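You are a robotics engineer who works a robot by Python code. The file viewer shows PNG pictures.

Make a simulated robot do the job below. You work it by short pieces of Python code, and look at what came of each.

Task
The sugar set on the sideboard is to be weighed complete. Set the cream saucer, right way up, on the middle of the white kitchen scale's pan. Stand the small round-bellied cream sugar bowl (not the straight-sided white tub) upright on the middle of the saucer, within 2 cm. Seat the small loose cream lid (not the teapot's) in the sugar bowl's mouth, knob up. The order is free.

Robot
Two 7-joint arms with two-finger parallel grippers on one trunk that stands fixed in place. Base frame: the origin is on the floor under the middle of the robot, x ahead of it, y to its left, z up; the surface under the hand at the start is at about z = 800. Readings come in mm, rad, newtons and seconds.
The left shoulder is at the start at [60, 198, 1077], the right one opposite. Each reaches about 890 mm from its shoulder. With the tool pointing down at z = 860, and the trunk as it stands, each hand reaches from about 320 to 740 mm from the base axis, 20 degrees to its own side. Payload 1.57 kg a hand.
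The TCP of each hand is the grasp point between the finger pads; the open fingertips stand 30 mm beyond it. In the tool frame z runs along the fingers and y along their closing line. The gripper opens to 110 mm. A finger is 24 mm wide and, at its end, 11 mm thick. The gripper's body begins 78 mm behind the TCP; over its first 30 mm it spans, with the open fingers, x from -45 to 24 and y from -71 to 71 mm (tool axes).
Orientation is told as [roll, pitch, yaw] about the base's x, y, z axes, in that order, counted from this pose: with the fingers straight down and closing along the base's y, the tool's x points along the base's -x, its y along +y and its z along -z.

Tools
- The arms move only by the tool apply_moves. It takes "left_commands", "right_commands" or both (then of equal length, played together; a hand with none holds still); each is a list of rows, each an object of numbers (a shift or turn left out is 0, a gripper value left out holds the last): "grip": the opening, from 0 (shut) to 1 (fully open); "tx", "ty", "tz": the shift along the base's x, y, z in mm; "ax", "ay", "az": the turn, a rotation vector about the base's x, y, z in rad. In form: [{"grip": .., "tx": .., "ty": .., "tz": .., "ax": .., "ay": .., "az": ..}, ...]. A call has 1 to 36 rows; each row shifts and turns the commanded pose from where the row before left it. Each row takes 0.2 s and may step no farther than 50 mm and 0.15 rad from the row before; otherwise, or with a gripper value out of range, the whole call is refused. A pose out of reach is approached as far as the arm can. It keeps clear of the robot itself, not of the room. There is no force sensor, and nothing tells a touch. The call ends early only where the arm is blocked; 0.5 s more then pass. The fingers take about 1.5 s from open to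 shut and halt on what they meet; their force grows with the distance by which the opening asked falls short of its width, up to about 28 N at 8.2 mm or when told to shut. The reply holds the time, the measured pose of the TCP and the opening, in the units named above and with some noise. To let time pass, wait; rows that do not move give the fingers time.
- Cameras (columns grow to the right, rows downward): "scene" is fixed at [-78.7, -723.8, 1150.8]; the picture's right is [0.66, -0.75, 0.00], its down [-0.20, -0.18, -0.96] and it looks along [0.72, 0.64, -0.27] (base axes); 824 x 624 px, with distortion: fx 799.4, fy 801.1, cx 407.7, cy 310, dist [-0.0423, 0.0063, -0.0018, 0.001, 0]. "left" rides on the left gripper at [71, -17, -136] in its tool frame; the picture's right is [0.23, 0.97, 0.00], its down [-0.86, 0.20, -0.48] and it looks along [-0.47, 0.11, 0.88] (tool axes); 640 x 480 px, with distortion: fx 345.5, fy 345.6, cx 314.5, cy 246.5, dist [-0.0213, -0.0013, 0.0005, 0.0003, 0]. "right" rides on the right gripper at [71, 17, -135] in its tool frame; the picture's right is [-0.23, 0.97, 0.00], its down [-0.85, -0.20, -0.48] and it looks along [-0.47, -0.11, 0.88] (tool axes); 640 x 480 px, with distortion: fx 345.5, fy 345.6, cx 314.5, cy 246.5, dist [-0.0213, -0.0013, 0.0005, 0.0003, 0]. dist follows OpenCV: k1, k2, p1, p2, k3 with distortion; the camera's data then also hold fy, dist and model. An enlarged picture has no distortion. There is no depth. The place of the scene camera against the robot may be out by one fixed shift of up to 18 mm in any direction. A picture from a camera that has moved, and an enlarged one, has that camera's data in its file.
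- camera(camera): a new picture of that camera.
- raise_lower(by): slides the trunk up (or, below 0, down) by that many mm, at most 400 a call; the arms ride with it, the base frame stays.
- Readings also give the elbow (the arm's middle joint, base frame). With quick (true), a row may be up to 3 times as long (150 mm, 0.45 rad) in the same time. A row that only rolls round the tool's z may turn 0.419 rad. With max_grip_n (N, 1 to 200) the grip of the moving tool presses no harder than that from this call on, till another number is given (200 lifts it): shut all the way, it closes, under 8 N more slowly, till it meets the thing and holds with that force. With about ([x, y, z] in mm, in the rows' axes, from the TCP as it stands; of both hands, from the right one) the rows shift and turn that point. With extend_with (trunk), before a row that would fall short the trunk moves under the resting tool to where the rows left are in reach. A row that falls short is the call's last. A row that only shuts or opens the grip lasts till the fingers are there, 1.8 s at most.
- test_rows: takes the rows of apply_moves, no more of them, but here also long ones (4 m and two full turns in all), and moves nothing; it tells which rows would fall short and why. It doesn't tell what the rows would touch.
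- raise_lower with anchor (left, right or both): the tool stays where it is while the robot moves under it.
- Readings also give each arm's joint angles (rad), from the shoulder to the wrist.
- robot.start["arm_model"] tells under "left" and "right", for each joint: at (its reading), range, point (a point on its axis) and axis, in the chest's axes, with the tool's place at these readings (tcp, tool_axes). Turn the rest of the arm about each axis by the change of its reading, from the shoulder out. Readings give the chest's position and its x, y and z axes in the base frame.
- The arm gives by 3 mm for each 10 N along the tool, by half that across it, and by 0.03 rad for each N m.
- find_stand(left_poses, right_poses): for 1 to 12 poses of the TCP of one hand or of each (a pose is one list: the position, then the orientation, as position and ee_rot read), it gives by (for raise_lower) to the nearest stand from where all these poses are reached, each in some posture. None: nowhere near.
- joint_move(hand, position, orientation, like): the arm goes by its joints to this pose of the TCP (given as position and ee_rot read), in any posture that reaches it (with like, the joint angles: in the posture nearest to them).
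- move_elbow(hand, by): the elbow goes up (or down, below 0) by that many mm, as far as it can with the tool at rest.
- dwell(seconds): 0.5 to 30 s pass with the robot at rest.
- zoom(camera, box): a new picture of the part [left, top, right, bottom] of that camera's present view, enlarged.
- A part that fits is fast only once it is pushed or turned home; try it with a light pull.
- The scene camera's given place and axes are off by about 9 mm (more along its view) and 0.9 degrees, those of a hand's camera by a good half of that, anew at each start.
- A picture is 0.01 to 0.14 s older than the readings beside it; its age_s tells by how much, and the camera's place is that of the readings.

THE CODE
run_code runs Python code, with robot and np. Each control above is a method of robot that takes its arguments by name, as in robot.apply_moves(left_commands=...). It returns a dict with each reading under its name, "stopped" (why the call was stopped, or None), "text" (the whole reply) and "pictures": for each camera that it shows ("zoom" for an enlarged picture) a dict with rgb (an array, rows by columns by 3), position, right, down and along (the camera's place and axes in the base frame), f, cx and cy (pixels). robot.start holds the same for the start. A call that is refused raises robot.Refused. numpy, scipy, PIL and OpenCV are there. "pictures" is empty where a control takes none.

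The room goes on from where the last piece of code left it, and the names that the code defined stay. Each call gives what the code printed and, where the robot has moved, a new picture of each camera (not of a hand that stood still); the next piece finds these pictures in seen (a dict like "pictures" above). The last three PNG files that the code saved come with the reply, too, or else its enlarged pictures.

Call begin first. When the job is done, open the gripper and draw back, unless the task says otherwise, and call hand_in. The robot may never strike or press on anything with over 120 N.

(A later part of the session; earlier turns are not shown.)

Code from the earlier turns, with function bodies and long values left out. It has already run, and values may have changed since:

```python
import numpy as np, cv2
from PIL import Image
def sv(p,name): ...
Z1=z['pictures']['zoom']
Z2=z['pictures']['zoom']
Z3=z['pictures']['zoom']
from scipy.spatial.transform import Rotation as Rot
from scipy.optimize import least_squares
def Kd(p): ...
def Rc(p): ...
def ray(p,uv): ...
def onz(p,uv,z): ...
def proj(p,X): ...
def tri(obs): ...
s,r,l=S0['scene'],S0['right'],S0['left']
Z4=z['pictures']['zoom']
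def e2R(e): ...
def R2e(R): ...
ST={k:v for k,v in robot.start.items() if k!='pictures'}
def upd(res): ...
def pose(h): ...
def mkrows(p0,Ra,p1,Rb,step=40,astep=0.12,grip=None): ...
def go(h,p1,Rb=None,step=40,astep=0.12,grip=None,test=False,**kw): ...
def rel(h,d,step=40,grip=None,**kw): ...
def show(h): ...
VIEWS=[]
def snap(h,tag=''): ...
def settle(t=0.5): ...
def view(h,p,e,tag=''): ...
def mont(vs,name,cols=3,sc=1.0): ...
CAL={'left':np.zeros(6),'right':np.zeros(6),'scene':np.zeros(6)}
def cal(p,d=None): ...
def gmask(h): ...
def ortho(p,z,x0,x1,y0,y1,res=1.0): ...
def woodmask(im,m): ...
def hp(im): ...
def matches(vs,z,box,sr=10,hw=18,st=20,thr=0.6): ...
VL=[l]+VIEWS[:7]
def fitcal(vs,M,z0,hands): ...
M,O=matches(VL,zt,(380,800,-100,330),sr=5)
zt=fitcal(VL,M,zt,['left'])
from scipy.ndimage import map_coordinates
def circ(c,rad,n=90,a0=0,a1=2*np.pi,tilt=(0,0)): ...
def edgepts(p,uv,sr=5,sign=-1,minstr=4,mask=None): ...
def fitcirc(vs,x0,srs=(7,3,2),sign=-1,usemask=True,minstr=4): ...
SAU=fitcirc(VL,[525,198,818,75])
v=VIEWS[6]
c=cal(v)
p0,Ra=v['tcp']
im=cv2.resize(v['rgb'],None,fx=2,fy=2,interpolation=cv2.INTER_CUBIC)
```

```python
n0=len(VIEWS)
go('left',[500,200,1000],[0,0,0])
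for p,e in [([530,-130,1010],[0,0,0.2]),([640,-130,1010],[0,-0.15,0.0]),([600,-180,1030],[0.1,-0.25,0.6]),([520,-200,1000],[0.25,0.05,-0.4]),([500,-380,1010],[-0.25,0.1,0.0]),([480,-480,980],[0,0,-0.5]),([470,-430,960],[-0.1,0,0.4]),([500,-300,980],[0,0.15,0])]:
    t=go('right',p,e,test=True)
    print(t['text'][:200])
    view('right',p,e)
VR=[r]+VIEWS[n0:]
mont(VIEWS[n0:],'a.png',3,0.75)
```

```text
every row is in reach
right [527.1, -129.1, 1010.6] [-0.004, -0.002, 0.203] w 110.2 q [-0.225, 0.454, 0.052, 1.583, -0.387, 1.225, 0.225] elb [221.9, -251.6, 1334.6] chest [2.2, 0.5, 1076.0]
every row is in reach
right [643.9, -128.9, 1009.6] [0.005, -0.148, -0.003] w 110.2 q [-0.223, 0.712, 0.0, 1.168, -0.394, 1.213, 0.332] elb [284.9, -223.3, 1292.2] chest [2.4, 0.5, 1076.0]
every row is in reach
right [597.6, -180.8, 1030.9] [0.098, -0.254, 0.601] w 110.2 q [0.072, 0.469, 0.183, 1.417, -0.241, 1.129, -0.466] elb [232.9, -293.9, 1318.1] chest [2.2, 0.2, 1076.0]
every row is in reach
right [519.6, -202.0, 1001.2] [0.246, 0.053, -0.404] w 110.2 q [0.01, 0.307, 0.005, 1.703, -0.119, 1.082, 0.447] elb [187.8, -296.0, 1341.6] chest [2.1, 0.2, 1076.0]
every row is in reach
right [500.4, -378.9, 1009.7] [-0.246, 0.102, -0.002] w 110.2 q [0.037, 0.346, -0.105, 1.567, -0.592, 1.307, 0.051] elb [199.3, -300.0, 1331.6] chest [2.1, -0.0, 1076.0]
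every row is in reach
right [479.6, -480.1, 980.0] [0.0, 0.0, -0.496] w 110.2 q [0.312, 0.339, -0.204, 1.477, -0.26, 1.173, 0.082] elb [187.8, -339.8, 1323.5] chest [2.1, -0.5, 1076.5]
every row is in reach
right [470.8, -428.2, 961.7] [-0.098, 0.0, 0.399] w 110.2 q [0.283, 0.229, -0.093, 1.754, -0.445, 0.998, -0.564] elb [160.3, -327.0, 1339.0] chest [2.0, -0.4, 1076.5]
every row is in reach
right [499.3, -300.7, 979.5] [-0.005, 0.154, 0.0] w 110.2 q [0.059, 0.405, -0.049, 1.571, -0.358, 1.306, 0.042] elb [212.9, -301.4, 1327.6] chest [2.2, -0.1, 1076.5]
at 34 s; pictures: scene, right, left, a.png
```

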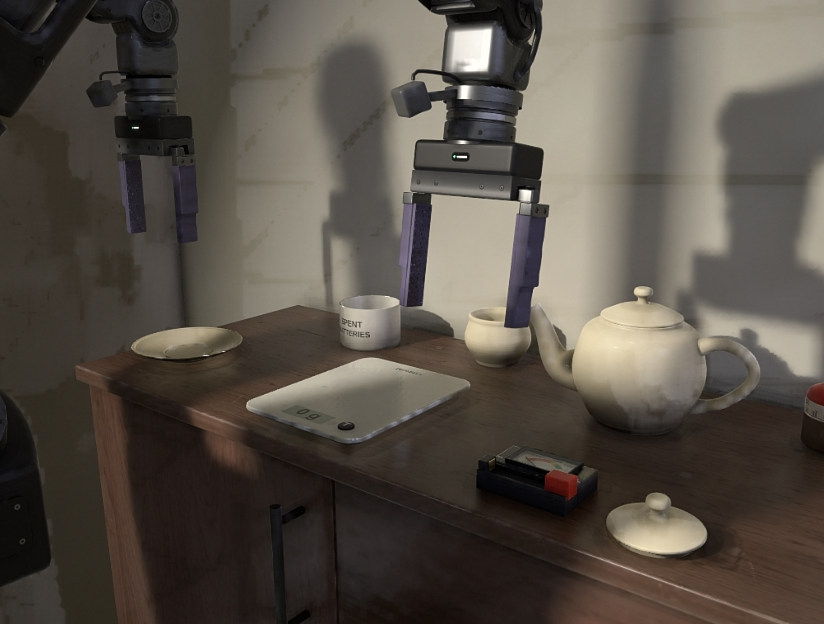

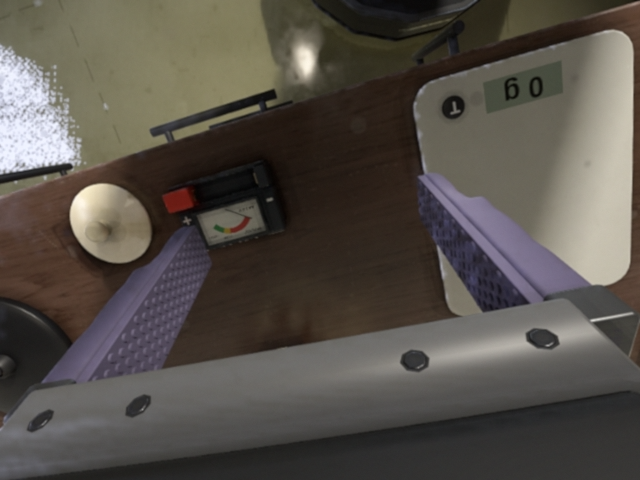

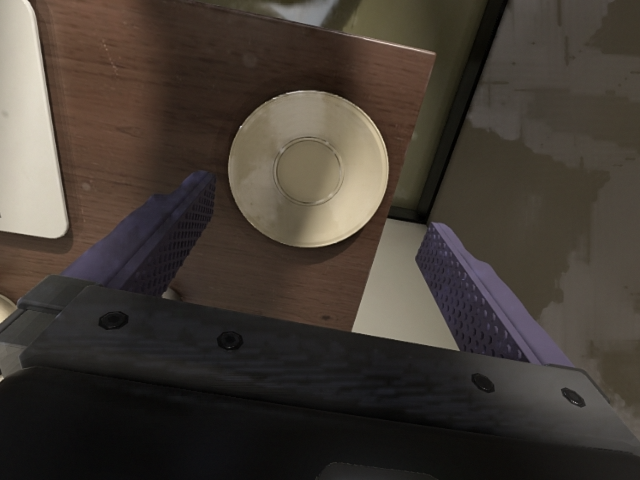

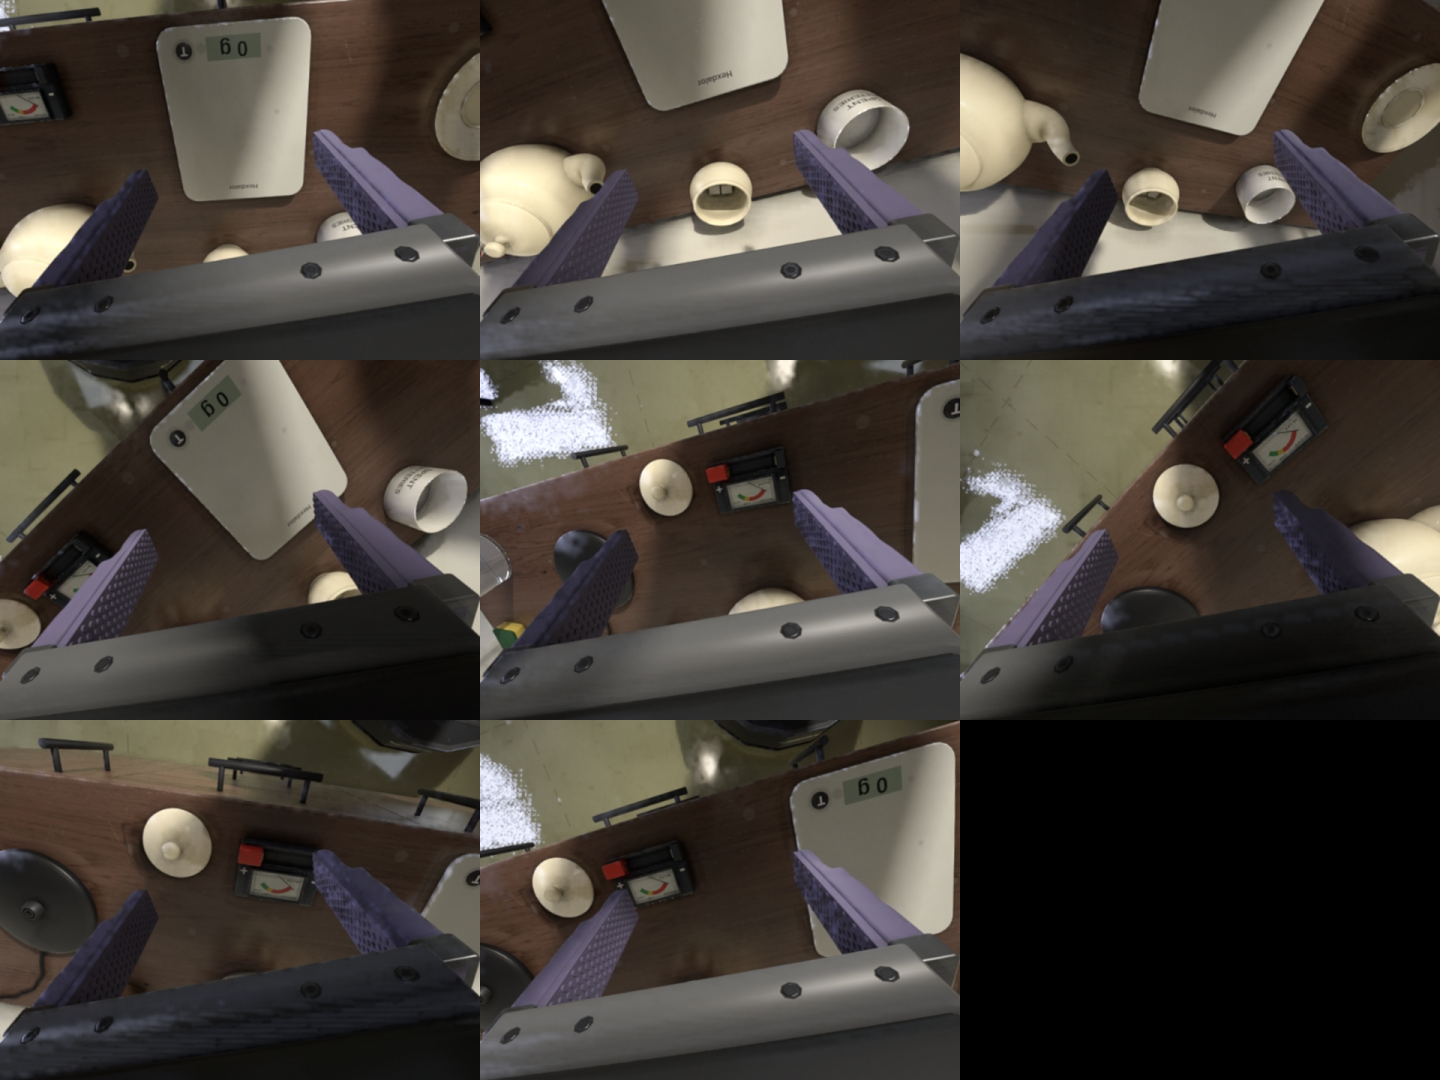

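```python
VA=VL+VR
M,O=matches(VA,zt,(400,800,-600,300),sr=10,thr=0.62); print(len(M), sum(1 for m in M if m[0]>=8), sum(1 for m in M if m[0]<8 and m[1]>=8))
zt=fitcal(VA,M,zt,['left','right'])
M,O=matches(VA,zt,(400,800,-600,300),sr=4,thr=0.55,st=15); print(len(M), sum(1 for m in M if m[0]>=8), sum(1 for m in M if m[0]<8 and m[1]>=8))
zt=fitcal(VA,M,zt,['left','right'])
v=VR[-1]; c=cal(v); p0,Ra=v['tcp']
im=cv2.resize(v['rgb'],None,fx=2,fy=2,interpolation=cv2.INTER_CUBIC)
for sy in(-1,1):
  for x in(-12,12):
    for y in(55,66):
        X=p0+Ra@[x,sy*y,30]
        cv2.circle(im,tuple(np.round(proj(c,X)*2+.5).astype(int)),2,(255,0,0),-1)
        cv2.circle(im,tuple(np.round(proj(v,X)*2+.5).astype(int)),2,(0,255,0),-1)
Image.fromarray(im[250:650,300:1000]).resize((1400,800)).save('a.png')
O=[ortho(cal(v),820,400,700,-250,10,0.6) for v in [VR[1],VR[2],VR[4],VR[8],VL[1],VL[5]]]
mont([{'rgb':o[0]*o[1][...,None]} for o in O],'b.png',3,1)
```

```text
2786 820 922
z 798.8396751969104 cal [[-3.762 -0.383  1.372  2.897  2.757  1.708]
 [ 3.139 -2.028  6.278  8.565  5.535  0.14 ]] med res 0.5640575533885794 1.6578151641978138
4986 1473 1770
z 798.8237139382987 cal [[-3.65  -0.377  1.414  2.944  2.378  1.668]
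 [ 3.085 -1.9    6.409  9.063  5.747  0.277]] med res 0.5770670868364078 1.6816765773852134
at 34 s; pictures: a.png, b.png
```

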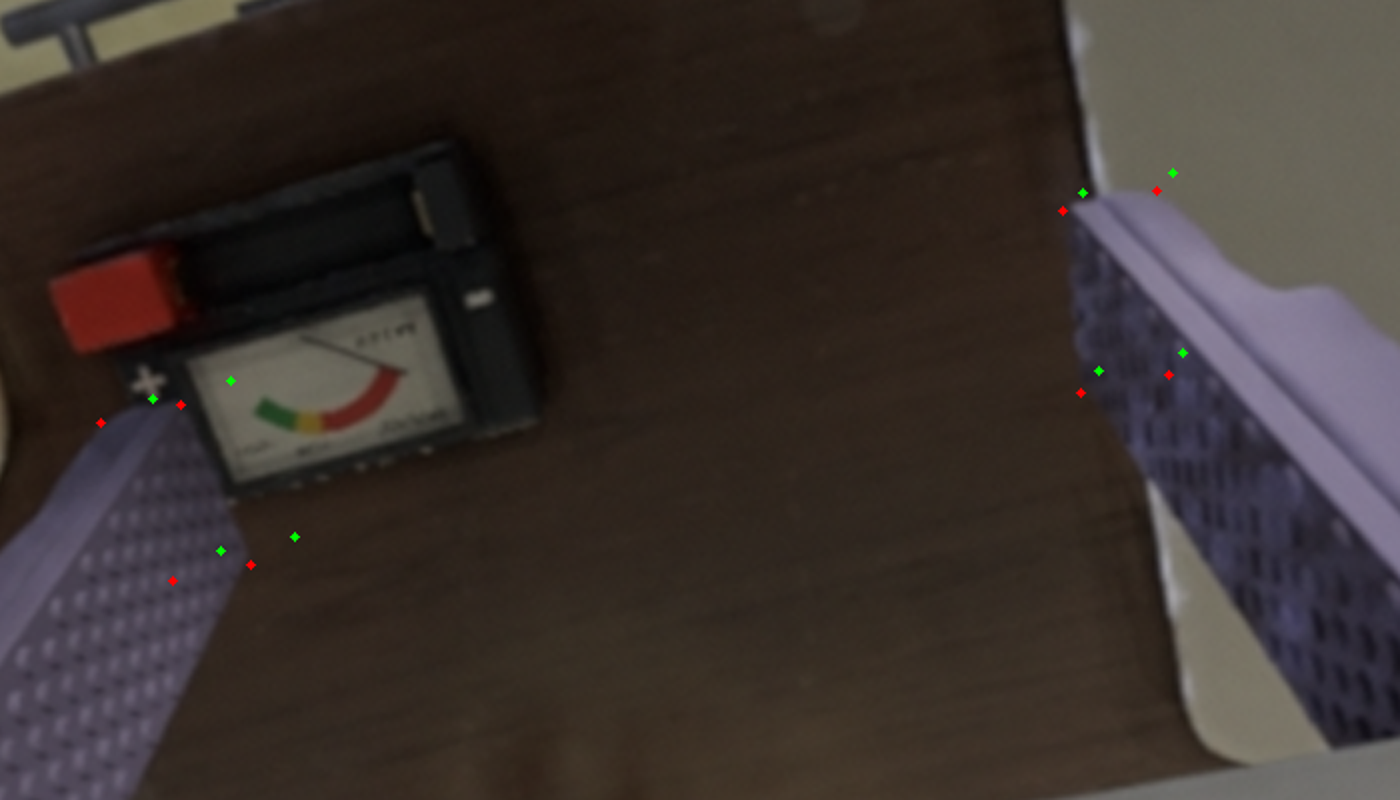

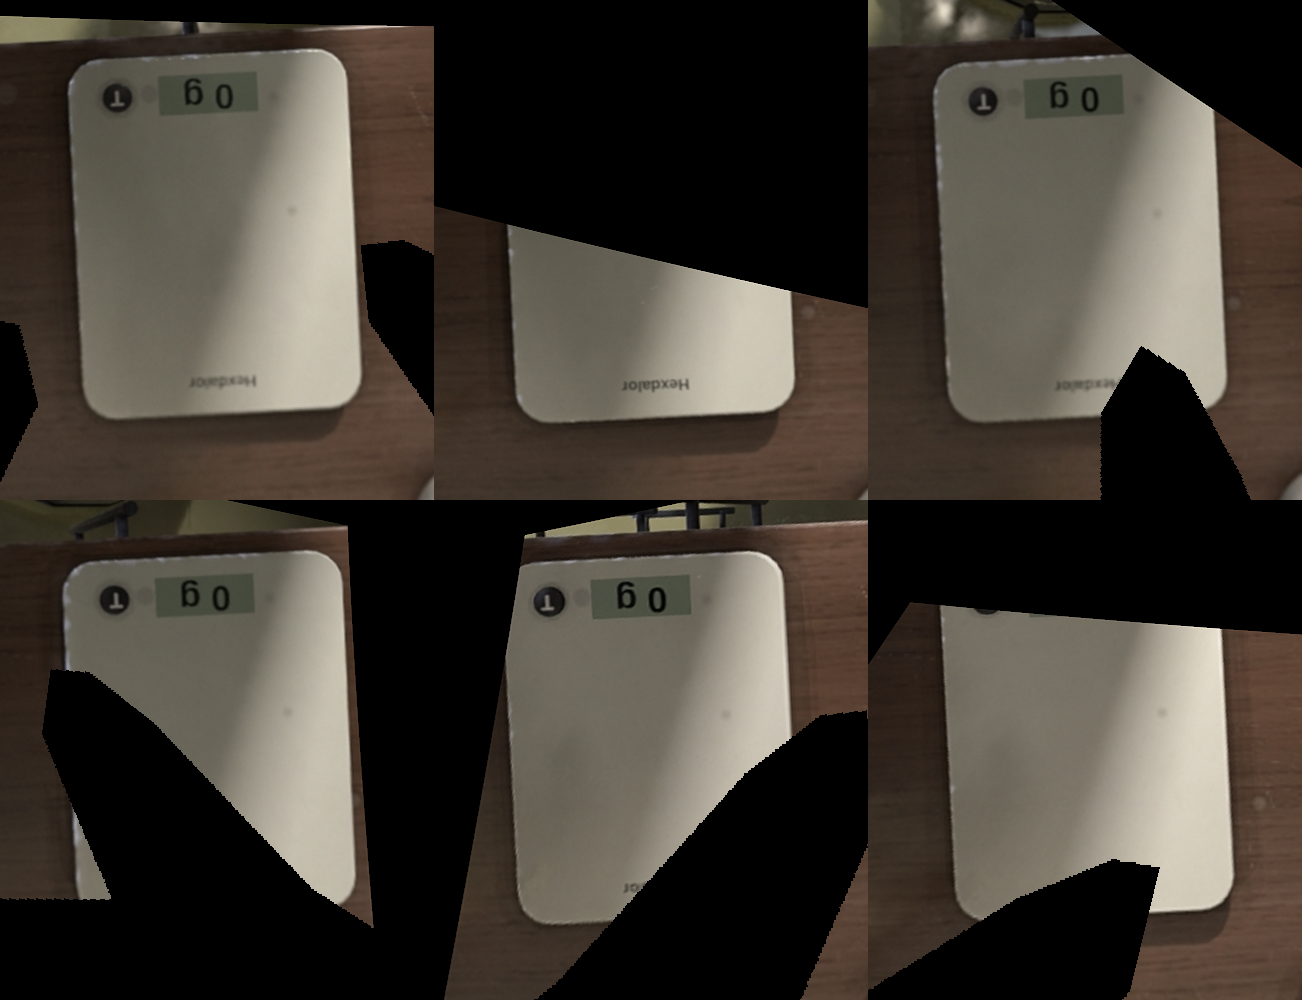

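```python
def BA(vs,M,z0,hands,extra=None):
    pairs={}
    for i,j,a,b,c in M: pairs.setdefault((i,j),[]).append((a,b))
    pairs={k:(np.array([x[0] for x in v]),np.array([x[1] for x in v])) for k,v in pairs.items()}
    # precompute camera-frame rays
    PR={k:(ray(vs[k[0]],A)@Rc(vs[k[0]]),ray(vs[k[1]],B)@Rc(vs[k[1]])) for k,(A,B) in pairs.items()}
    sc=np.array([1,1,1,.001,.001,.001]); nh=len(hands)
    def f(x):
        D={h:x[1+6*k:7+6*k]*sc for k,h in enumerate(hands)}
        E=x[1+6*nh:].reshape(-1,6)
        C=[cal(v,D[v['hand']]+E[i]*sc) for i,v in enumerate(vs)]
        Rs=[np.array([c['right'],c['down'],c['along']]) for c in C]
        def oz(i,A):
            rr=A@Rs[i]; o=C[i]['position']; return o[:2]+rr[:,:2]*((x[0]-o[2])/rr[:,2])[:,None]
        rr=[((oz(i,A)-oz(j,B))*[1,0.6]).ravel()/0.6 for (i,j),(A,B) in PR.items()]
        rr=np.concatenate(rr); rr=np.sign(rr)*np.sqrt(np.log1p(rr**2))*0.5
        ex=extra(D) if extra else np.zeros(0)
        return np.concatenate([rr,x[1:1+6*nh]/6.,(E/[0.6,0.6,0.6,2,2,2]).ravel(),ex])
    x0=np.r_[z0,np.concatenate([CAL[h]/sc for h in hands]),np.zeros(6*len(vs))]
    sol=least_squares(f,x0,max_nfev=15)
    x=sol.x; print('z',x[0],'\n',x[1:1+6*nh].reshape(-1,6),'\n',x[1+6*nh:].reshape(-1,6),np.median(abs(sol.fun)))
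    return x
TIPS={'left':[((12,-55,30),(216,174.5)),((12,55,30),(431,222))],'right':[((12,-55,30),(194,225)),((12,55,30),(418,176))]}
def extra(D):
    out=[]
    for h,v in(('left',VIEWS[6]),('right',VR[-1])):
        c=cal(v,D[h]); p0,Ra=v['tcp']
        for X,uv in TIPS[h]: out.append((proj(c,p0+Ra@(np.array(X)-[0.5,0,1]))-uv)/1.0)
    return np.concatenate(out)
print(extra(CAL))
xb=BA(VA,M,zt,['left','right'],extra)
sc6=np.array([1,1,1,.001,.001,.001])
CAL['left']=xb[1:7]*sc6; CAL['right']=xb[7:13]*sc6; zt=xb[0]
print(extra(CAL))
for i,v in enumerate(VA): v['eps']=xb[13+6*i:19+6*i]*sc6
_cal=cal
def cal(p,d=None):
    if d is None: d=CAL[p.get('hand','scene')]+p.get('eps',0)
    return _cal(p,d)
SAU=fitcirc(VL,SAU)
# pan height by NCC over display and brand text
for box in [(435,480,-200,-85),(615,642,-145,-85)]:
    best=[]
    for z in np.arange(810,832,1.):
        O=[ortho(cal(v),z,*box,0.5) for v in VA]; H=[hp(o[0]) for o in O if o[1].all()]
        H=np.array([(h-h.mean()).ravel()/h.std() for h in H]); best.append((z,round(float((H@H.T).mean()/H.shape[1]),3),len(H)))
    print(best)
```

```text
[-1.61   4.181 -3.349  3.498  0.751  2.607 -2.033  3.021]
z 798.9158224218701 
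 [[-4.122  0.511  2.227 -0.531  0.045  1.204]
 [ 2.58  -1.778  6.442  2.181  6.527  0.705]] 
 [[ 0.037 -0.065  0.123 -0.226  0.735  1.157]
 [ 0.792 -0.606  0.635  2.183  1.4    1.454]
 [-0.44  -0.242 -0.487  1.107  0.12  -2.19 ]
 [-0.166 -0.04   0.058  0.212 -0.386 -0.221]
 [-0.135  0.058 -0.221 -1.664 -0.292  0.578]
 [ 1.217  0.038 -0.159 -0.378 -0.523 -0.898]
 [-0.309 -0.078 -0.004  0.577  1.106  0.594]
 [-0.13   0.021 -0.237 -0.072 -0.25  -0.101]
 [ 0.15  -0.283  0.949  1.048 -1.443  1.133]
 [-0.329  0.835  0.166 -0.344 -0.728 -0.524]
 [ 0.421 -0.002  0.294 -1.061  1.485 -1.278]
 [-1.028 -0.436 -1.069  0.705 -2.1    0.396]
 [ 0.247 -0.347 -0.58   1.207  1.683  0.966]
 [-0.114  0.054 -0.144 -0.586 -0.636 -0.619]
 [ 0.537 -0.086  0.493  0.294  1.221 -0.99 ]
 [ 0.179  0.068 -0.433 -0.325  0.643 -0.045]
 [-0.173 -0.031 -0.253 -0.168  0.174  1.136]] 0.05746714586336667
[-0.28   0.756 -1.003  0.51   1.384  0.02  -1.123  0.261]
circle [525.778 196.313 818.944  74.796] res 0.24617153014676774 641
    [525.711 196.355  74.748] 90
    [525.922 196.532  75.004] 77
    [525.736 196.339  74.819] 82
    [525.788 196.227  74.752] 83
    [525.819 196.321  74.88 ] 84
    [525.876 196.152  74.741] 56
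    [525.726 196.338  74.709] 90
    [525.745 196.337  74.745] 79
[(np.float64(810.0), 0.399, 4), (np.float64(811.0), 0.418, 4), (np.float64(812.0), 0.433, 4), (np.float64(813.0), 0.464, 4), (np.float64(814.0), 0.522, 4), (np.float64(815.0), 0.623, 4), (np.float64(816.0), 0.927, 3), (np.float64(817.0), 0.955, 3), (np.float64(818.0), 0.935, 3), (np.float64(819.0), 0.874, 3), (np.float64(820.0), 0.787, 3), (np.float64(821.0), 0.692, 3), (np.float64(822.0), 0.604, 3), (np.float64(823.0), 0.528, 3), (np.float64(824.0), 0.47, 3), (np.float64(825.0), 0.426, 3), (np.float64(826.0), 0.397, 3), (np.float64(827.0), 0.377, 3), (np.float64(828.0), 0.364, 3), (np.float64(829.0), 0.352, 3), (np.float64(830.0), 0.339, 3), (np.float64(831.0), 0.324, 3)]
[(np.float64(810.0), 0.379, 5), (np.float64(811.0), 0.427, 5), (np.float64(812.0), 0.458, 5), (np.float64(813.0), 0.49, 5), (np.float64(814.0), 0.53, 5), (np.float64(815.0), 0.573, 5), (np.float64(816.0), 0.698, 5), (np.float64(817.0), 0.889, 5), (np.float64(818.0), 0.858, 5), (np.float64(819.0), 0.659, 5), (np.float64(820.0), 0.553, 5), (np.float64(821.0), 0.516, 5), (np.float64(822.0), 0.462, 5), (np.float64(823.0), 0.411, 5), (np.float64(824.0), 0.374, 5), (np.float64(825.0), 0.336, 5), (np.float64(826.0), 0.301, 5), (np.float64(827.0), 0.284, 5), (np.float64(828.0), 0.27, 5), (np.float64(829.0), 0.248, 5), (np.float64(830.0), 0.223, 5), (np.float64(831.0), 0.193, 5)]
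at 34 s; pictures: none, as the robot has not moved
```

```python
ZP=817.2
print(onz(cal(VR[6]),(302,181),810))
LID=fitcirc([VR[0],VR[5],VR[6],VR[7],VR[8]],[*onz(cal(VR[6]),(302,181),810)[:2],810,40],srs=(8,4,2))
print(tri([(cal(VR[2]),(322,272)),(cal(VR[3]),(256,275))]))
def crop(v,box,k=5):
    return cv2.resize(v['rgb'][box[1]:box[3],box[0]:box[2]],None,fx=k,fy=k,interpolation=cv2.INTER_CUBIC)
Image.fromarray(np.hstack([crop(VR[2],(262,200,382,320)),crop(VR[3],(196,200,316,320))])).save('a.png')
o=ortho(cal(VR[1]),ZP,400,700,-250,10,0.3)
Image.fromarray(o[0]).save('b.png')
```

```text
[ 492.776 -500.36   810.   ]
circle [ 494.086 -502.75   808.058   39.456] res 0.2125436605601898 442
    [ 494.081 -502.753   39.449] 90
    [ 494.101 -502.766   39.546] 90
    [ 493.965 -502.89    39.421] 90
    [ 494.086 -502.541   39.345] 90
    [ 494.247 -502.769   39.527] 82
(array([ 782.243, -143.999,  862.344]), [1.0, 1.0])
at 34 s; pictures: a.png, b.png
```

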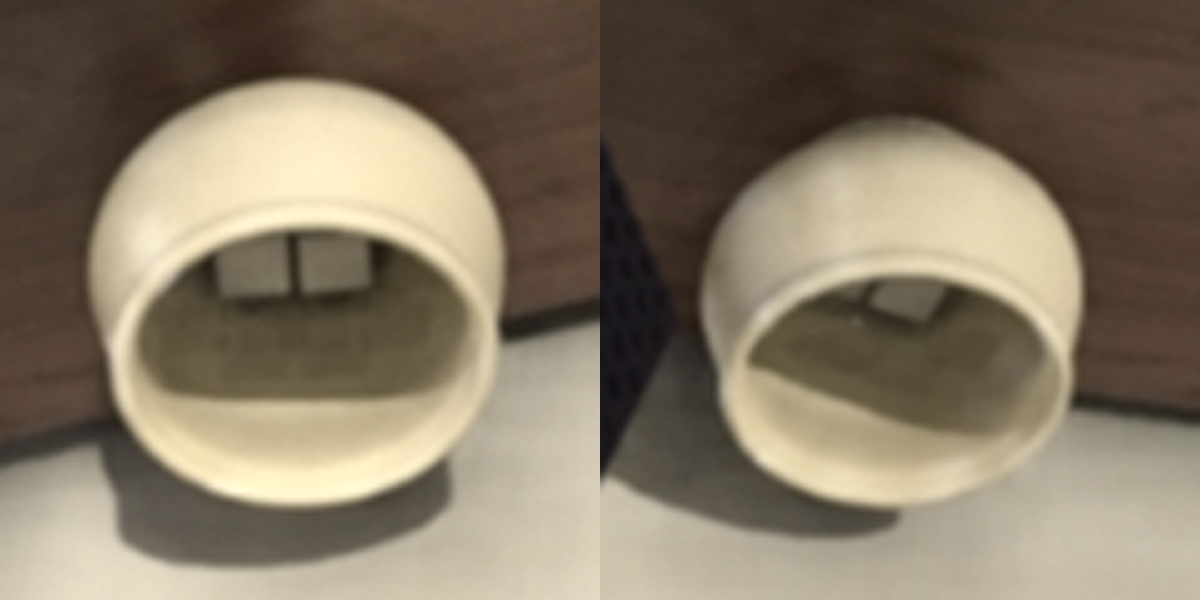

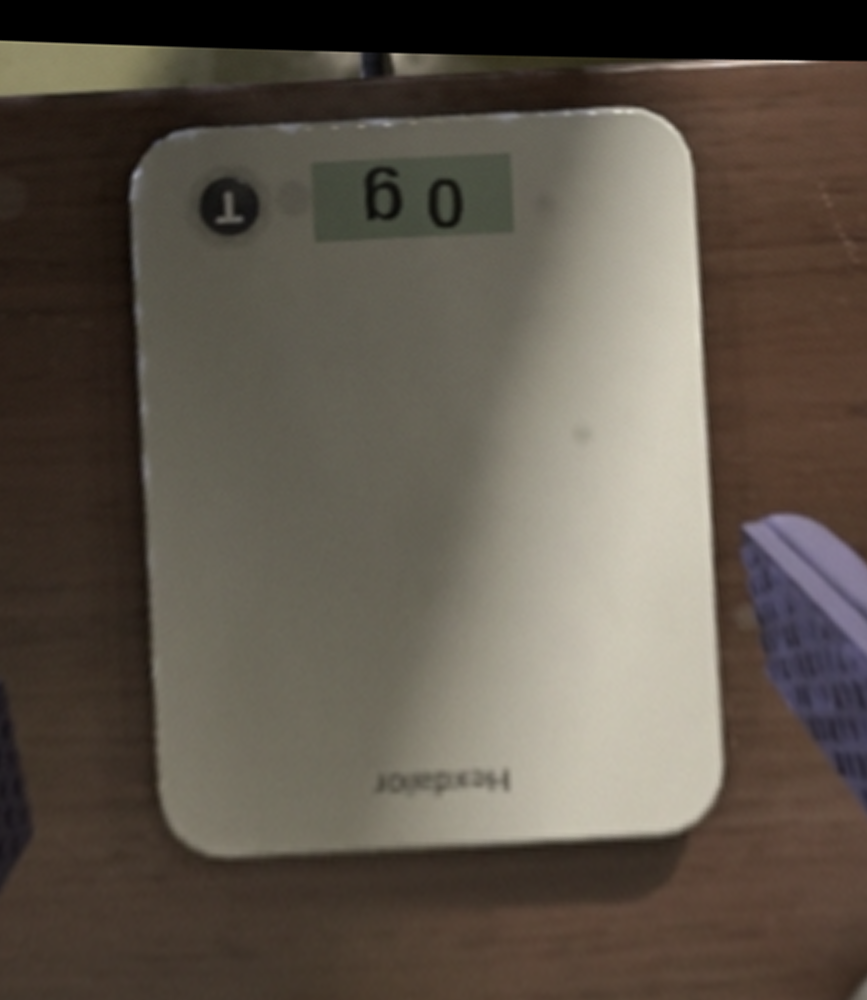

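```python
PAN=np.array([544.9,-121.7,ZP])
o2=lambda c,r_: np.array([400+0.3*r_,-250+0.3*c,ZP])
pts=[(Z4,(162,364),o2(511,153)),(Z4,(206,343),o2(514,232)),(Z4,(337,382),o2(316,242)),(Z4,(294,405),o2(312,163)),(Z4,(299,285),o2(582,433)),
     (Z1,(686,231),onz(cal(l),(345,274),zt)),(Z4,(99,82),onz(cal(l),(345,274),zt))]
print(pts[-1][2])
saup=np.array([(99,347),(608,306),(390,252),(200,281),(550,269),(300,399),(500,372),(150,381)],float)
lidp=np.array([(136,320),(651,388),(290,220),(560,281),(200,239),(620,330)],float)
def f(x):
    d=x*sc6; out=[]
    for p,uv,X in pts: out.append((proj(_cal(p,d),X)-uv)/p['f']*1000)
    for p,P,C in((Z1,saup,SAU),(Z3,lidp,LID)):
        U=proj(_cal(p,d),circ(C[:3]+[0,0,0.5],C[3],1440))
        out.append(np.array([np.linalg.norm(U-q,axis=1).min() for q in P])/p['f']*1000)
    return np.concatenate(out+[x/20])
sol=least_squares(f,np.zeros(6),diff_step=None,x_scale=1,loss='soft_l1',f_scale=0.5,jac='3-point'); print(sol.x,sol.fun)
CAL['scene']=sol.x*sc6
def draw(p,curves,name=None,k=1,raw=False):
    im=cv2.resize(p['rgb'],None,fx=k,fy=k,interpolation=cv2.INTER_CUBIC).copy(); c=p if raw else cal(p)
    cols=[(255,0,0),(0,255,0),(0,128,255),(255,255,0),(255,0,255),(0,255,255)]
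    for i,X in enumerate(curves):
        for q in proj(c,np.array(X,float).reshape(-1,3)):
            if np.all(abs(q)<5000): cv2.circle(im,tuple(np.round((q+.5)*k-.5).astype(int)),1,cols[i%6],-1)
    if name: Image.fromarray(im).save(name)
    return im
sc_=lambda C,rad,z,n=90: circ([C[0],C[1],z],rad,n)
draw(Z1,[sc_(SAU,74.8,819.5),sc_(SAU,33,806),sc_(SAU,33,zt)],'a.png')
print(tri([(cal(VR[2]),(323,273)),(cal(VR[3]),(255.5,276)),(cal(Z2),(402,236))]))
draw(Z3,[sc_(LID,39.4,808.5),sc_(LID,33,zt),sc_(LID,9,831)],'c.png');
```

```text
[702.393 258.721 798.916]
[ 9.664  9.69   2.28  17.695  6.483  5.691] [ 0.005 -0.03   2.666  0.363  0.223  0.674 -2.383  0.261  0.01   0.176
  0.319  0.011 -1.063  0.292  0.321  0.479  0.37   0.034  0.839  0.986
  0.824  0.067  0.826  0.141  0.42   0.373  0.074  1.161  0.483  0.485
  0.114  0.885  0.324  0.285]
(array([ 784.028, -144.072,  862.977]), [0.7, 1.5, 1.3])
at 34 s; pictures: a.png, c.png
```

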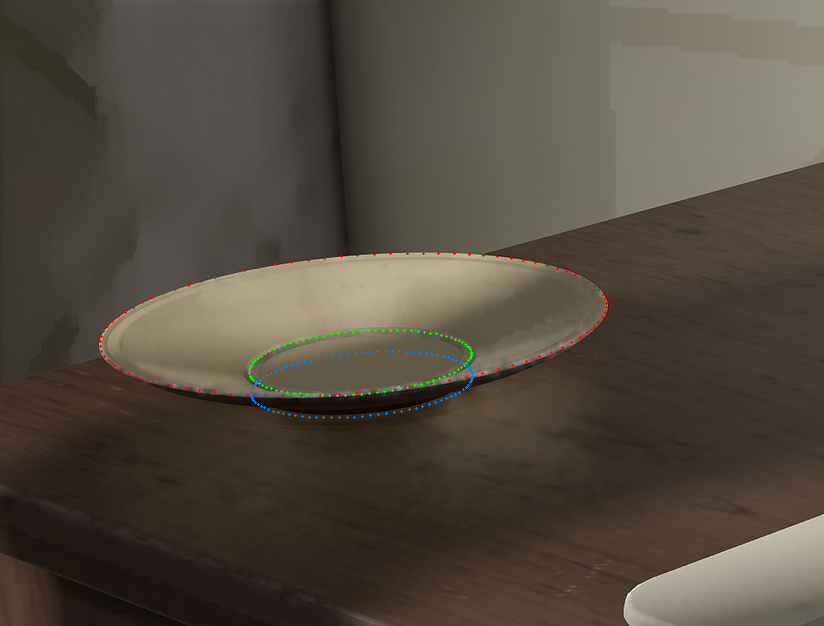

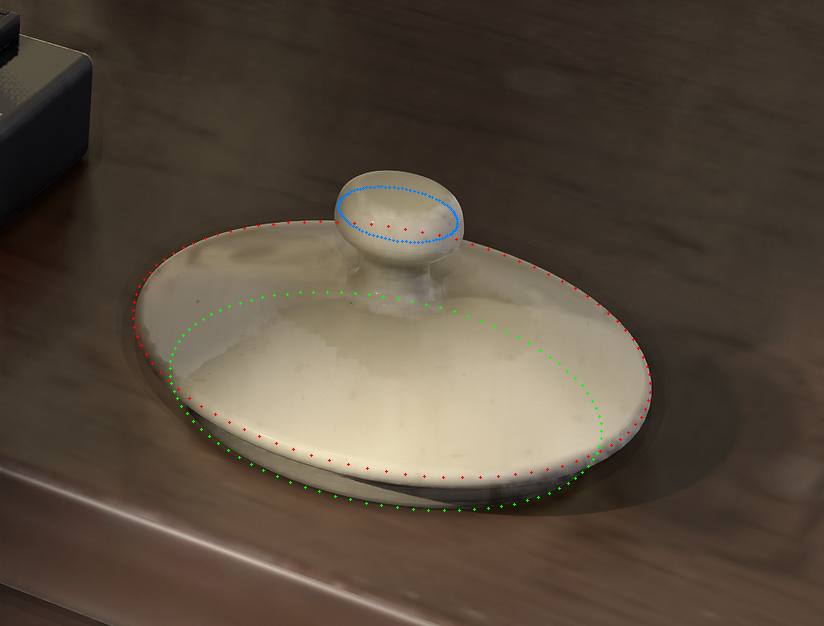

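```python
def Rside(th,psi,up=1):
    th,psi=np.radians([th,psi])
    z=np.array([np.cos(th)*np.cos(psi),np.cos(th)*np.sin(psi),-np.sin(th)])
    y=up*np.array([np.sin(th)*np.cos(psi),np.sin(th)*np.sin(psi),np.cos(th)])
    return np.c_[np.cross(y,z),y,z]
def tcp_for(C,zs,R,rtip=60,htip=14):
    z=R[:,2]; hz=np.r_[z[:2]/np.linalg.norm(z[:2]),0]
    tip=np.array([C[0],C[1],zs+htip])-hz*rtip
    return tip-30*z
def testpath(h,wps):
    p0,Ra=pose(h); rows=[]
    for p,R in wps:
        rows+=mkrows(p0,Ra,p,R,150,0.5); p0,Ra=np.array(p,float),R
    t=robot.test_rows(**{h+'_commands':rows}); return len(rows),t['text']
for up in(1,-1):
  for psi1,psi2 in[(0,-20),(-20,-25),(-30,-35)]:
    Ra_=Rside(22,psi1,up); Rb_=Rside(22,psi2,up)
    a=tcp_for(SAU,zt,Ra_); b=tcp_for(PAN,ZP,Rb_)
    mid=Rside(90,psi1,up)
    print(up,psi1,psi2,testpath('left',[([480,230,1000],mid),(a+[0,0,110],Ra_),(a-40*Ra_[:,2],Ra_),(a,Ra_),(a+[0,0,70],Ra_),(b+[0,0,50],Rb_),(b,Rb_),(b-50*Rb_[:,2],Rb_)]))
    print('   ',robot.find_stand(left_poses=[list(map(float,np.r_[a,R2e(Ra_)])),list(map(float,np.r_[b,R2e(Rb_)]))])['text'])
```

```text
1 0 -20 (14, 'left hand would fall short: row 6, 7, 8, 9, 10, 11, 12, 13, 14 (row 6: joint 4 at its end (1 is at the shoulder); short by 9.0 mm and 0.105 rad; another posture of the arm reaches the last pose; with extend_with the robot looks for a place from which the rows are in reach)')
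    by: -400.0
1 -20 -25 (15, 'left hand would fall short: row 7, 8, 9, 10, 11, 12, 13, 14, 15 (row 7: joint 4 at its end (1 is at the shoulder); short by 26.0 mm and 0.384 rad; another posture of the arm reaches the last pose; with extend_with the robot looks for a place from which the rows are in reach)')
    by: 0.0
1 -30 -35 (16, 'left hand would fall short: row 12, 13, 14, 15, 16 (row 12: joint 4 at its end (1 is at the shoulder); short by 77.0 mm and 0.017 rad; another posture of the arm reaches the last pose; with extend_with the robot looks for a place from which the rows are in reach)')
    by: 0.0
-1 0 -20 (14, 'left hand would fall short: row 6, 7, 8, 9, 10, 11, 12, 13, 14 (row 6: joint 4, 7 at its end (1 is at the shoulder); short by 9.0 mm and 0.105 rad; another posture of the arm reaches the last pose; with extend_with the robot looks for a place from which the rows are in reach)')
    by: -400.0
-1 -20 -25 (14, 'left hand would fall short: row 6, 7, 8, 9, 10, 11, 12, 13, 14 (row 6: joint 4 at its end (1 is at the shoulder); short by 25.0 mm and 0.401 rad; another posture of the arm reaches the last pose; with extend_with the robot looks for a place from which the rows are in reach)')
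    by: 0.0
-1 -30 -35 (14, 'left hand would fall short: row 10, 11, 12, 13, 14 (row 10: joint 4 at its end (1 is at the shoulder); short by 77.0 mm and 0.017 rad; another posture of the arm reaches the last pose; with extend_with the robot looks for a place from which the rows are in reach)')
    by: 0.0
at 34 s; pictures: scene
```

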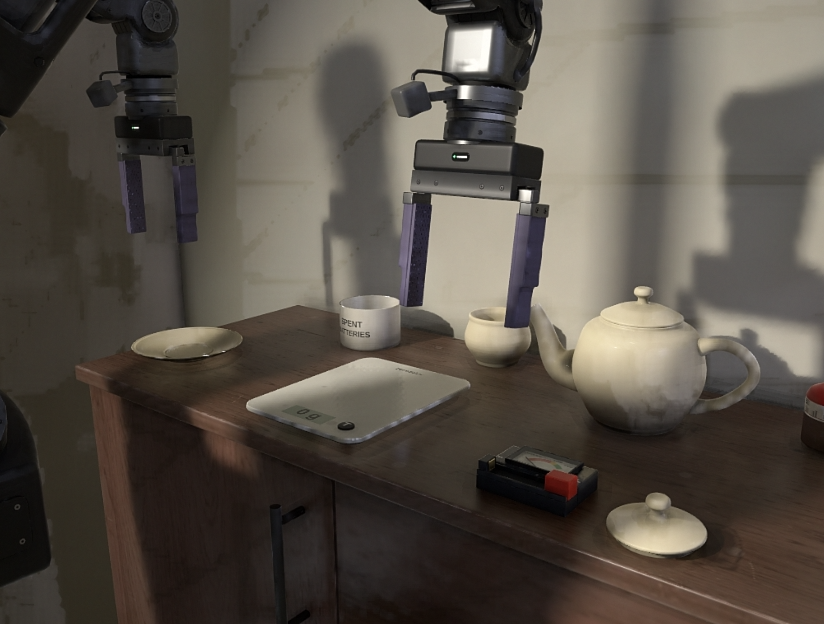

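```python
AM=robot.start['arm_model']
def fk(h,q,chest=None):
    m=AM[h]; R=np.eye(3); t=np.zeros(3); pts=[]
    for qi,a0,pt,ax in zip(q,m['at'],m['point'],m['axis']):
        pt=np.array(pt); ax=np.array(ax)/np.linalg.norm(ax)
        pts.append(R@pt+t)
        Ri=Rot.from_rotvec(ax*(qi-a0)).as_matrix()
        t=t+R@(pt-Ri@pt); R=R@Ri
    ch=np.array(ST['chest position'] if chest is None else chest,float); A=np.array(ST['chest axes']).T
    return ch+A@(R@m['tcp']+t), A@R@np.array(m['tool_axes']).T, np.array(pts)@A.T+ch
print(fk('left',ST['left_joint angles'])[:2],ST['left_position'])
def ik(h,p,R,q0,chest=None,w=0.0):
    rg=np.array(AM[h]['range']); mid=rg.mean(1); half=(rg[:,1]-rg[:,0])/2
    def f(q):
        a,B,_=fk(h,q,chest)
        return np.r_[(a-p),300*Rot.from_matrix(B@R.T).as_rotvec(),0.5*((q-mid)/half)**5,w*(q-q0)]
    s_=least_squares(f,np.clip(q0,rg[:,0]+1e-3,rg[:,1]-1e-3),bounds=(rg[:,0],rg[:,1]),max_nfev=60)
    q=s_.x
    return q,np.linalg.norm(s_.fun[:6]),np.min(half-abs(q-mid))
for q4 in(2.0,2.3,2.565):
    q=np.array(ST['left_joint angles']); q[3]=q4; P=fk('left',q)[2]; print(q4,np.linalg.norm(P[5]-P[1]))
q0=np.array([-0.5,0.5,-0.5,2.2,0,0,0])
for dz in(0,60):
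  ch=np.array([2,0,1076+dz])
  for psi in(-20,-30,-40,-50,-60,-70):
    R=Rside(22,psi,1)
    a=tcp_for(SAU,zt,R); b=tcp_for(PAN,ZP,R)
    out=[]
    for p in(a,a+[0,0,60],b):
        q,e,m=ik('left',p,R,q0,ch); out.append(f'{q.round(2)} e{e:.1f} m{m:.2f}')
    print(dz,psi,*out)
```

```text
(array([ 497.933,  200.559, 1000.365]), array([[-1.   , -0.006, -0.   ],
       [-0.006,  1.   ,  0.002],
       [ 0.   ,  0.002, -1.   ]])) [498.3, 200.0, 1000.8]
2.0 408.75130934444127
2.3 329.4213682382538
2.565 253.29332717684517
0 -20 [ 0.53  0.67 -0.18  2.55 -0.88 -1.23 -1.92] e0.0 m0.01 [-0.22  0.69 -0.89  2.57 -0.9  -1.41 -1.48] e24.1 m0.00 [-1.45  1.26 -0.6   2.33  0.51 -0.96 -1.15] e0.0 m0.23
0 -30 [ 0.47  0.65 -0.33  2.42 -1.17 -1.17 -1.73] e0.0 m0.15 [ 0.17  0.45 -0.58  2.52 -1.21 -1.15 -1.56] e0.0 m0.05 [-1.31  1.25 -0.67  2.39  0.17 -1.15 -1.09] e0.0 m0.18
0 -40 [ 0.61  0.63 -0.21  2.26 -1.49 -1.06 -1.56] e0.0 m0.31 [ 0.47  0.43 -0.33  2.34 -1.54 -1.06 -1.41] e0.0 m0.22 [-0.6   0.95 -0.3   2.38 -0.25 -1.19 -1.66] e0.0 m0.19
0 -50 [ 0.7   0.66 -0.12  2.07 -1.79 -1.05 -1.36] e0.0 m0.37 [ 0.39  0.51 -0.42  2.15 -1.75 -1.16 -1.26] e0.0 m0.25 [-0.54  0.93 -0.41  2.31 -0.61 -1.15 -1.55] e0.0 m0.26
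0 -60 [ 0.61  0.73 -0.2   1.87 -1.97 -1.17 -1.22] e0.0 m0.24 [ 0.52  0.57 -0.27  1.95 -1.98 -1.21 -1.12] e0.0 m0.21 [-0.49  0.95 -0.5   2.18 -0.93 -1.14 -1.42] e0.0 m0.27
0 -70 [ 0.7   0.81 -0.05  1.65 -2.22 -1.22 -1.05] e0.0 m0.19 [ 0.71  0.65 -0.    1.73 -2.26 -1.24 -0.95] e0.0 m0.17 [-0.24  0.91 -0.33  2.02 -1.31 -1.02 -1.33] e0.0 m0.40
60 -20 [ 0.87  0.9   0.07  2.41 -0.94 -1.14 -2.13] e0.0 m0.16 [ 0.53  0.67 -0.18  2.55 -0.88 -1.23 -1.92] e0.0 m0.01 [-1.4   1.47 -0.54  2.22  0.57 -1.03 -1.1 ] e0.0 m0.34
60 -30 [ 0.8   0.84 -0.05  2.29 -1.21 -1.06 -1.89] e0.0 m0.28 [ 0.47  0.65 -0.33  2.42 -1.17 -1.17 -1.73] e0.0 m0.15 [-1.34  1.52 -0.64  2.27  0.27 -1.21 -0.96] e0.0 m0.21
60 -40 [ 0.81  0.82 -0.06  2.14 -1.51 -1.   -1.67] e0.0 m0.41 [ 0.61  0.63 -0.21  2.26 -1.49 -1.06 -1.56] e0.0 m0.31 [-0.43  1.14 -0.2   2.26 -0.28 -1.27 -1.77] e0.0 m0.14
60 -50 [ 0.72  0.85 -0.14  1.96 -1.74 -1.06 -1.46] e0.0 m0.35 [ 0.7   0.66 -0.12  2.07 -1.79 -1.05 -1.36] e0.0 m0.37 [-0.47  1.14 -0.38  2.2  -0.58 -1.24 -1.6 ] e0.0 m0.17
60 -60 [ 0.73  0.9  -0.1   1.76 -2.   -1.11 -1.27] e0.0 m0.30 [ 0.61  0.73 -0.2   1.87 -1.97 -1.17 -1.22] e0.0 m0.24 [-0.35  1.11 -0.4   2.08 -0.91 -1.17 -1.53] e0.0 m0.24
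60 -70 [ 0.73  0.98 -0.06  1.54 -2.21 -1.21 -1.11] e0.0 m0.20 [ 0.7   0.81 -0.05  1.65 -2.22 -1.22 -1.05] e0.0 m0.19 [-0.12  1.07 -0.25  1.92 -1.29 -1.01 -1.44] e0.0 m0.40
at 34 s; pictures: none, as the robot has not moved
```

```python
for up in(1,-1):
  for psi1,psi2 in[(-50,-50),(-45,-60),(-55,-60)]:
    Ra_=Rside(22,psi1,up); Rb_=Rside(22,psi2,up)
    a=tcp_for(SAU,zt,Ra_); b=tcp_for(PAN,ZP,Rb_)
    mid=Rside(90,psi1,up)
    print(up,psi1,psi2,testpath('left',[([480,260,960],mid),(a+[0,0,60]-40*Ra_[:,2],Ra_),(a-40*Ra_[:,2],Ra_),(a,Ra_),(a+[0,0,60],Ra_),(b+[0,0,42],Rb_),(b,Rb_),(b-50*Rb_[:,2],Rb_)]))
```

```text
1 -50 -50 (16, 'every row is in reach')
1 -45 -60 (16, 'every row is in reach')
1 -55 -60 (17, 'every row is in reach')
-1 -50 -50 (13, 'every row is in reach')
-1 -45 -60 (13, 'every row is in reach')
-1 -55 -60 (13, 'every row is in reach')
at 34 s; pictures: scene
```

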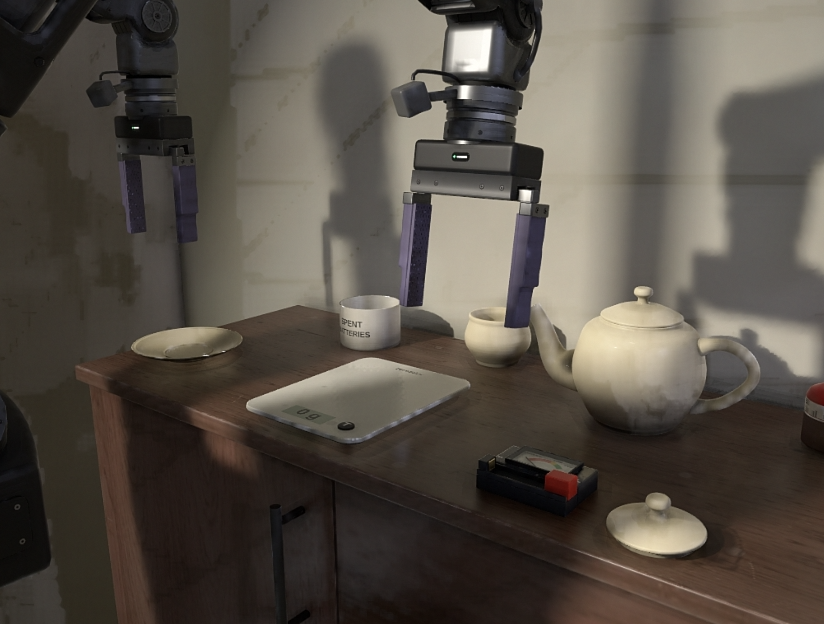

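```python
RS=Rside(21,-50,1); a=tcp_for(SAU,zt,RS)
go('left',[480,260,960],Rside(90,-50,1),grip=20/110); show('left')
go('left',a+[0,0,50]-40*RS[:,2],RS); settle(); show('left')
print(a+[0,0,50]-40*RS[:,2], R2e(RS))
v=snap('left'); v['tcp']=pose('left')
def zoom(cam,box,name=None):
    p=robot.zoom(camera=cam,box=[int(b) for b in box])['pictures']['zoom']
    if cam!='scene': p['hand']=cam
    if name: sv(p,name)
    return p
Zs=zoom('scene',[20,220,260,400],'a.png')
```

```text
left [480.3, 262.3, 959.9] [-0.005, 0.005, -2.452] w 19.7 q [-0.143, 0.269, -0.204, 1.866, -0.353, 1.019, -2.32] elb [178.2, 288.4, 1352.3] chest [2.3, -0.8, 1077.5]
left [445.3, 290.2, 888.6] [1.207, -0.003, -2.443] w 19.7 q [2.011, 1.574, 1.564, 2.147, -0.895, 0.834, -2.724] elb [-39.9, 473.8, 971.6] chest [0.9, 1.2, 1074.7]
[445.204 292.337 888.002] [ 1.204  0.    -2.443]
at 43 s; pictures: scene, left, a.png
```

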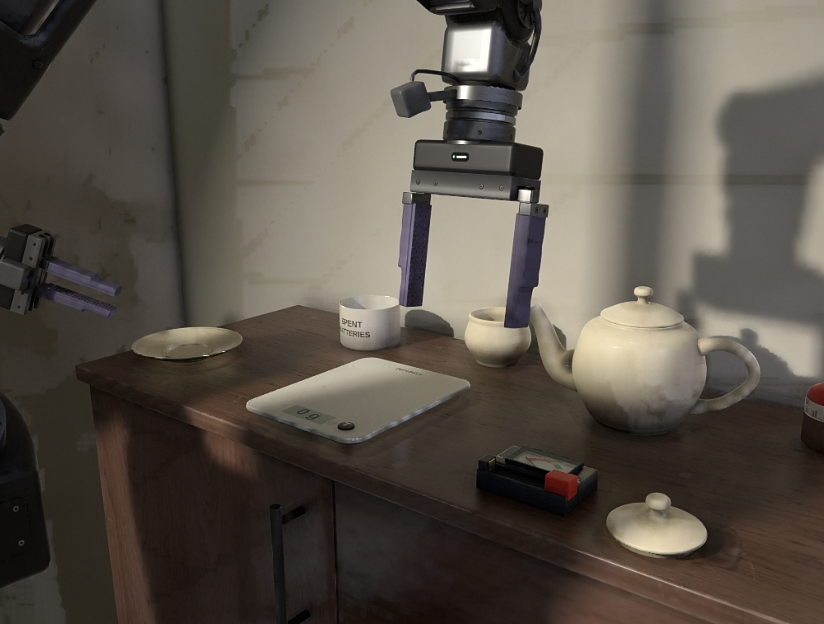

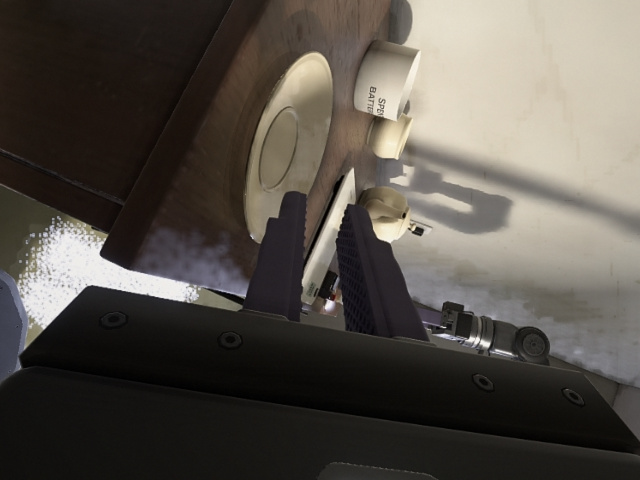

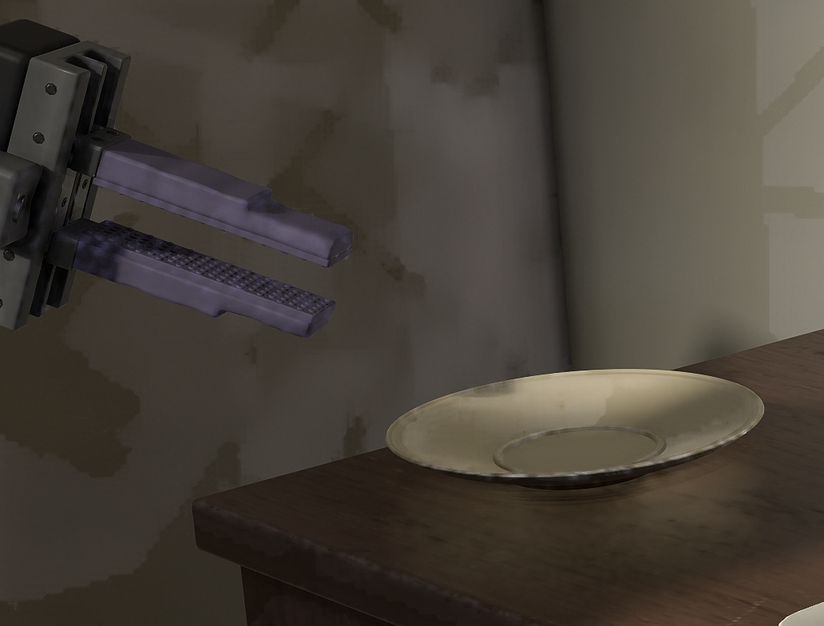

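```python
RV=Rside(8,-50,1); pv=tcp_for(SAU,zt,RV,rtip=150,htip=28)
print(pv, testpath('left',[(pv+[0,0,40],RV),(pv,RV)]))
Rb_=Rside(21,-55,1); b=tcp_for(PAN,ZP,Rb_)
print(testpath('left',[(a,RS),(a+[0,0,60],RS),(b+[0,0,42],Rb_),(b,Rb_),(b-50*Rb_[:,2],Rb_)]))
go('left',pv+[0,0,40],RV,step=25,astep=0.06,grip=12/110); go('left',pv,RV,step=15); settle(); show('left')
v=snap('left'); v['tcp']=pose('left'); Vside=v
U=proj(cal(v),sc_(SAU,75,819)); print(U.min(0),U.max(0))
cx_,cy_=U.mean(0)
Zside=zoom('left',[cx_-130,cy_-100,cx_+130,cy_+95],'a.png')
```

```text
[410.264 333.977 831.091] (2, 'every row is in reach')
(7, 'every row is in reach')
left [410.5, 334.7, 830.9] [1.43, -0.006, -2.446] w 11.7 q [2.131, 1.997, 1.592, 1.911, -0.915, 1.183, -3.014] elb [-56.4, 393.7, 869.7] chest [2.7, 0.1, 1075.8]
[310.848  60.291] [357.093 231.652]
at 47 s; pictures: scene, left, a.png
```

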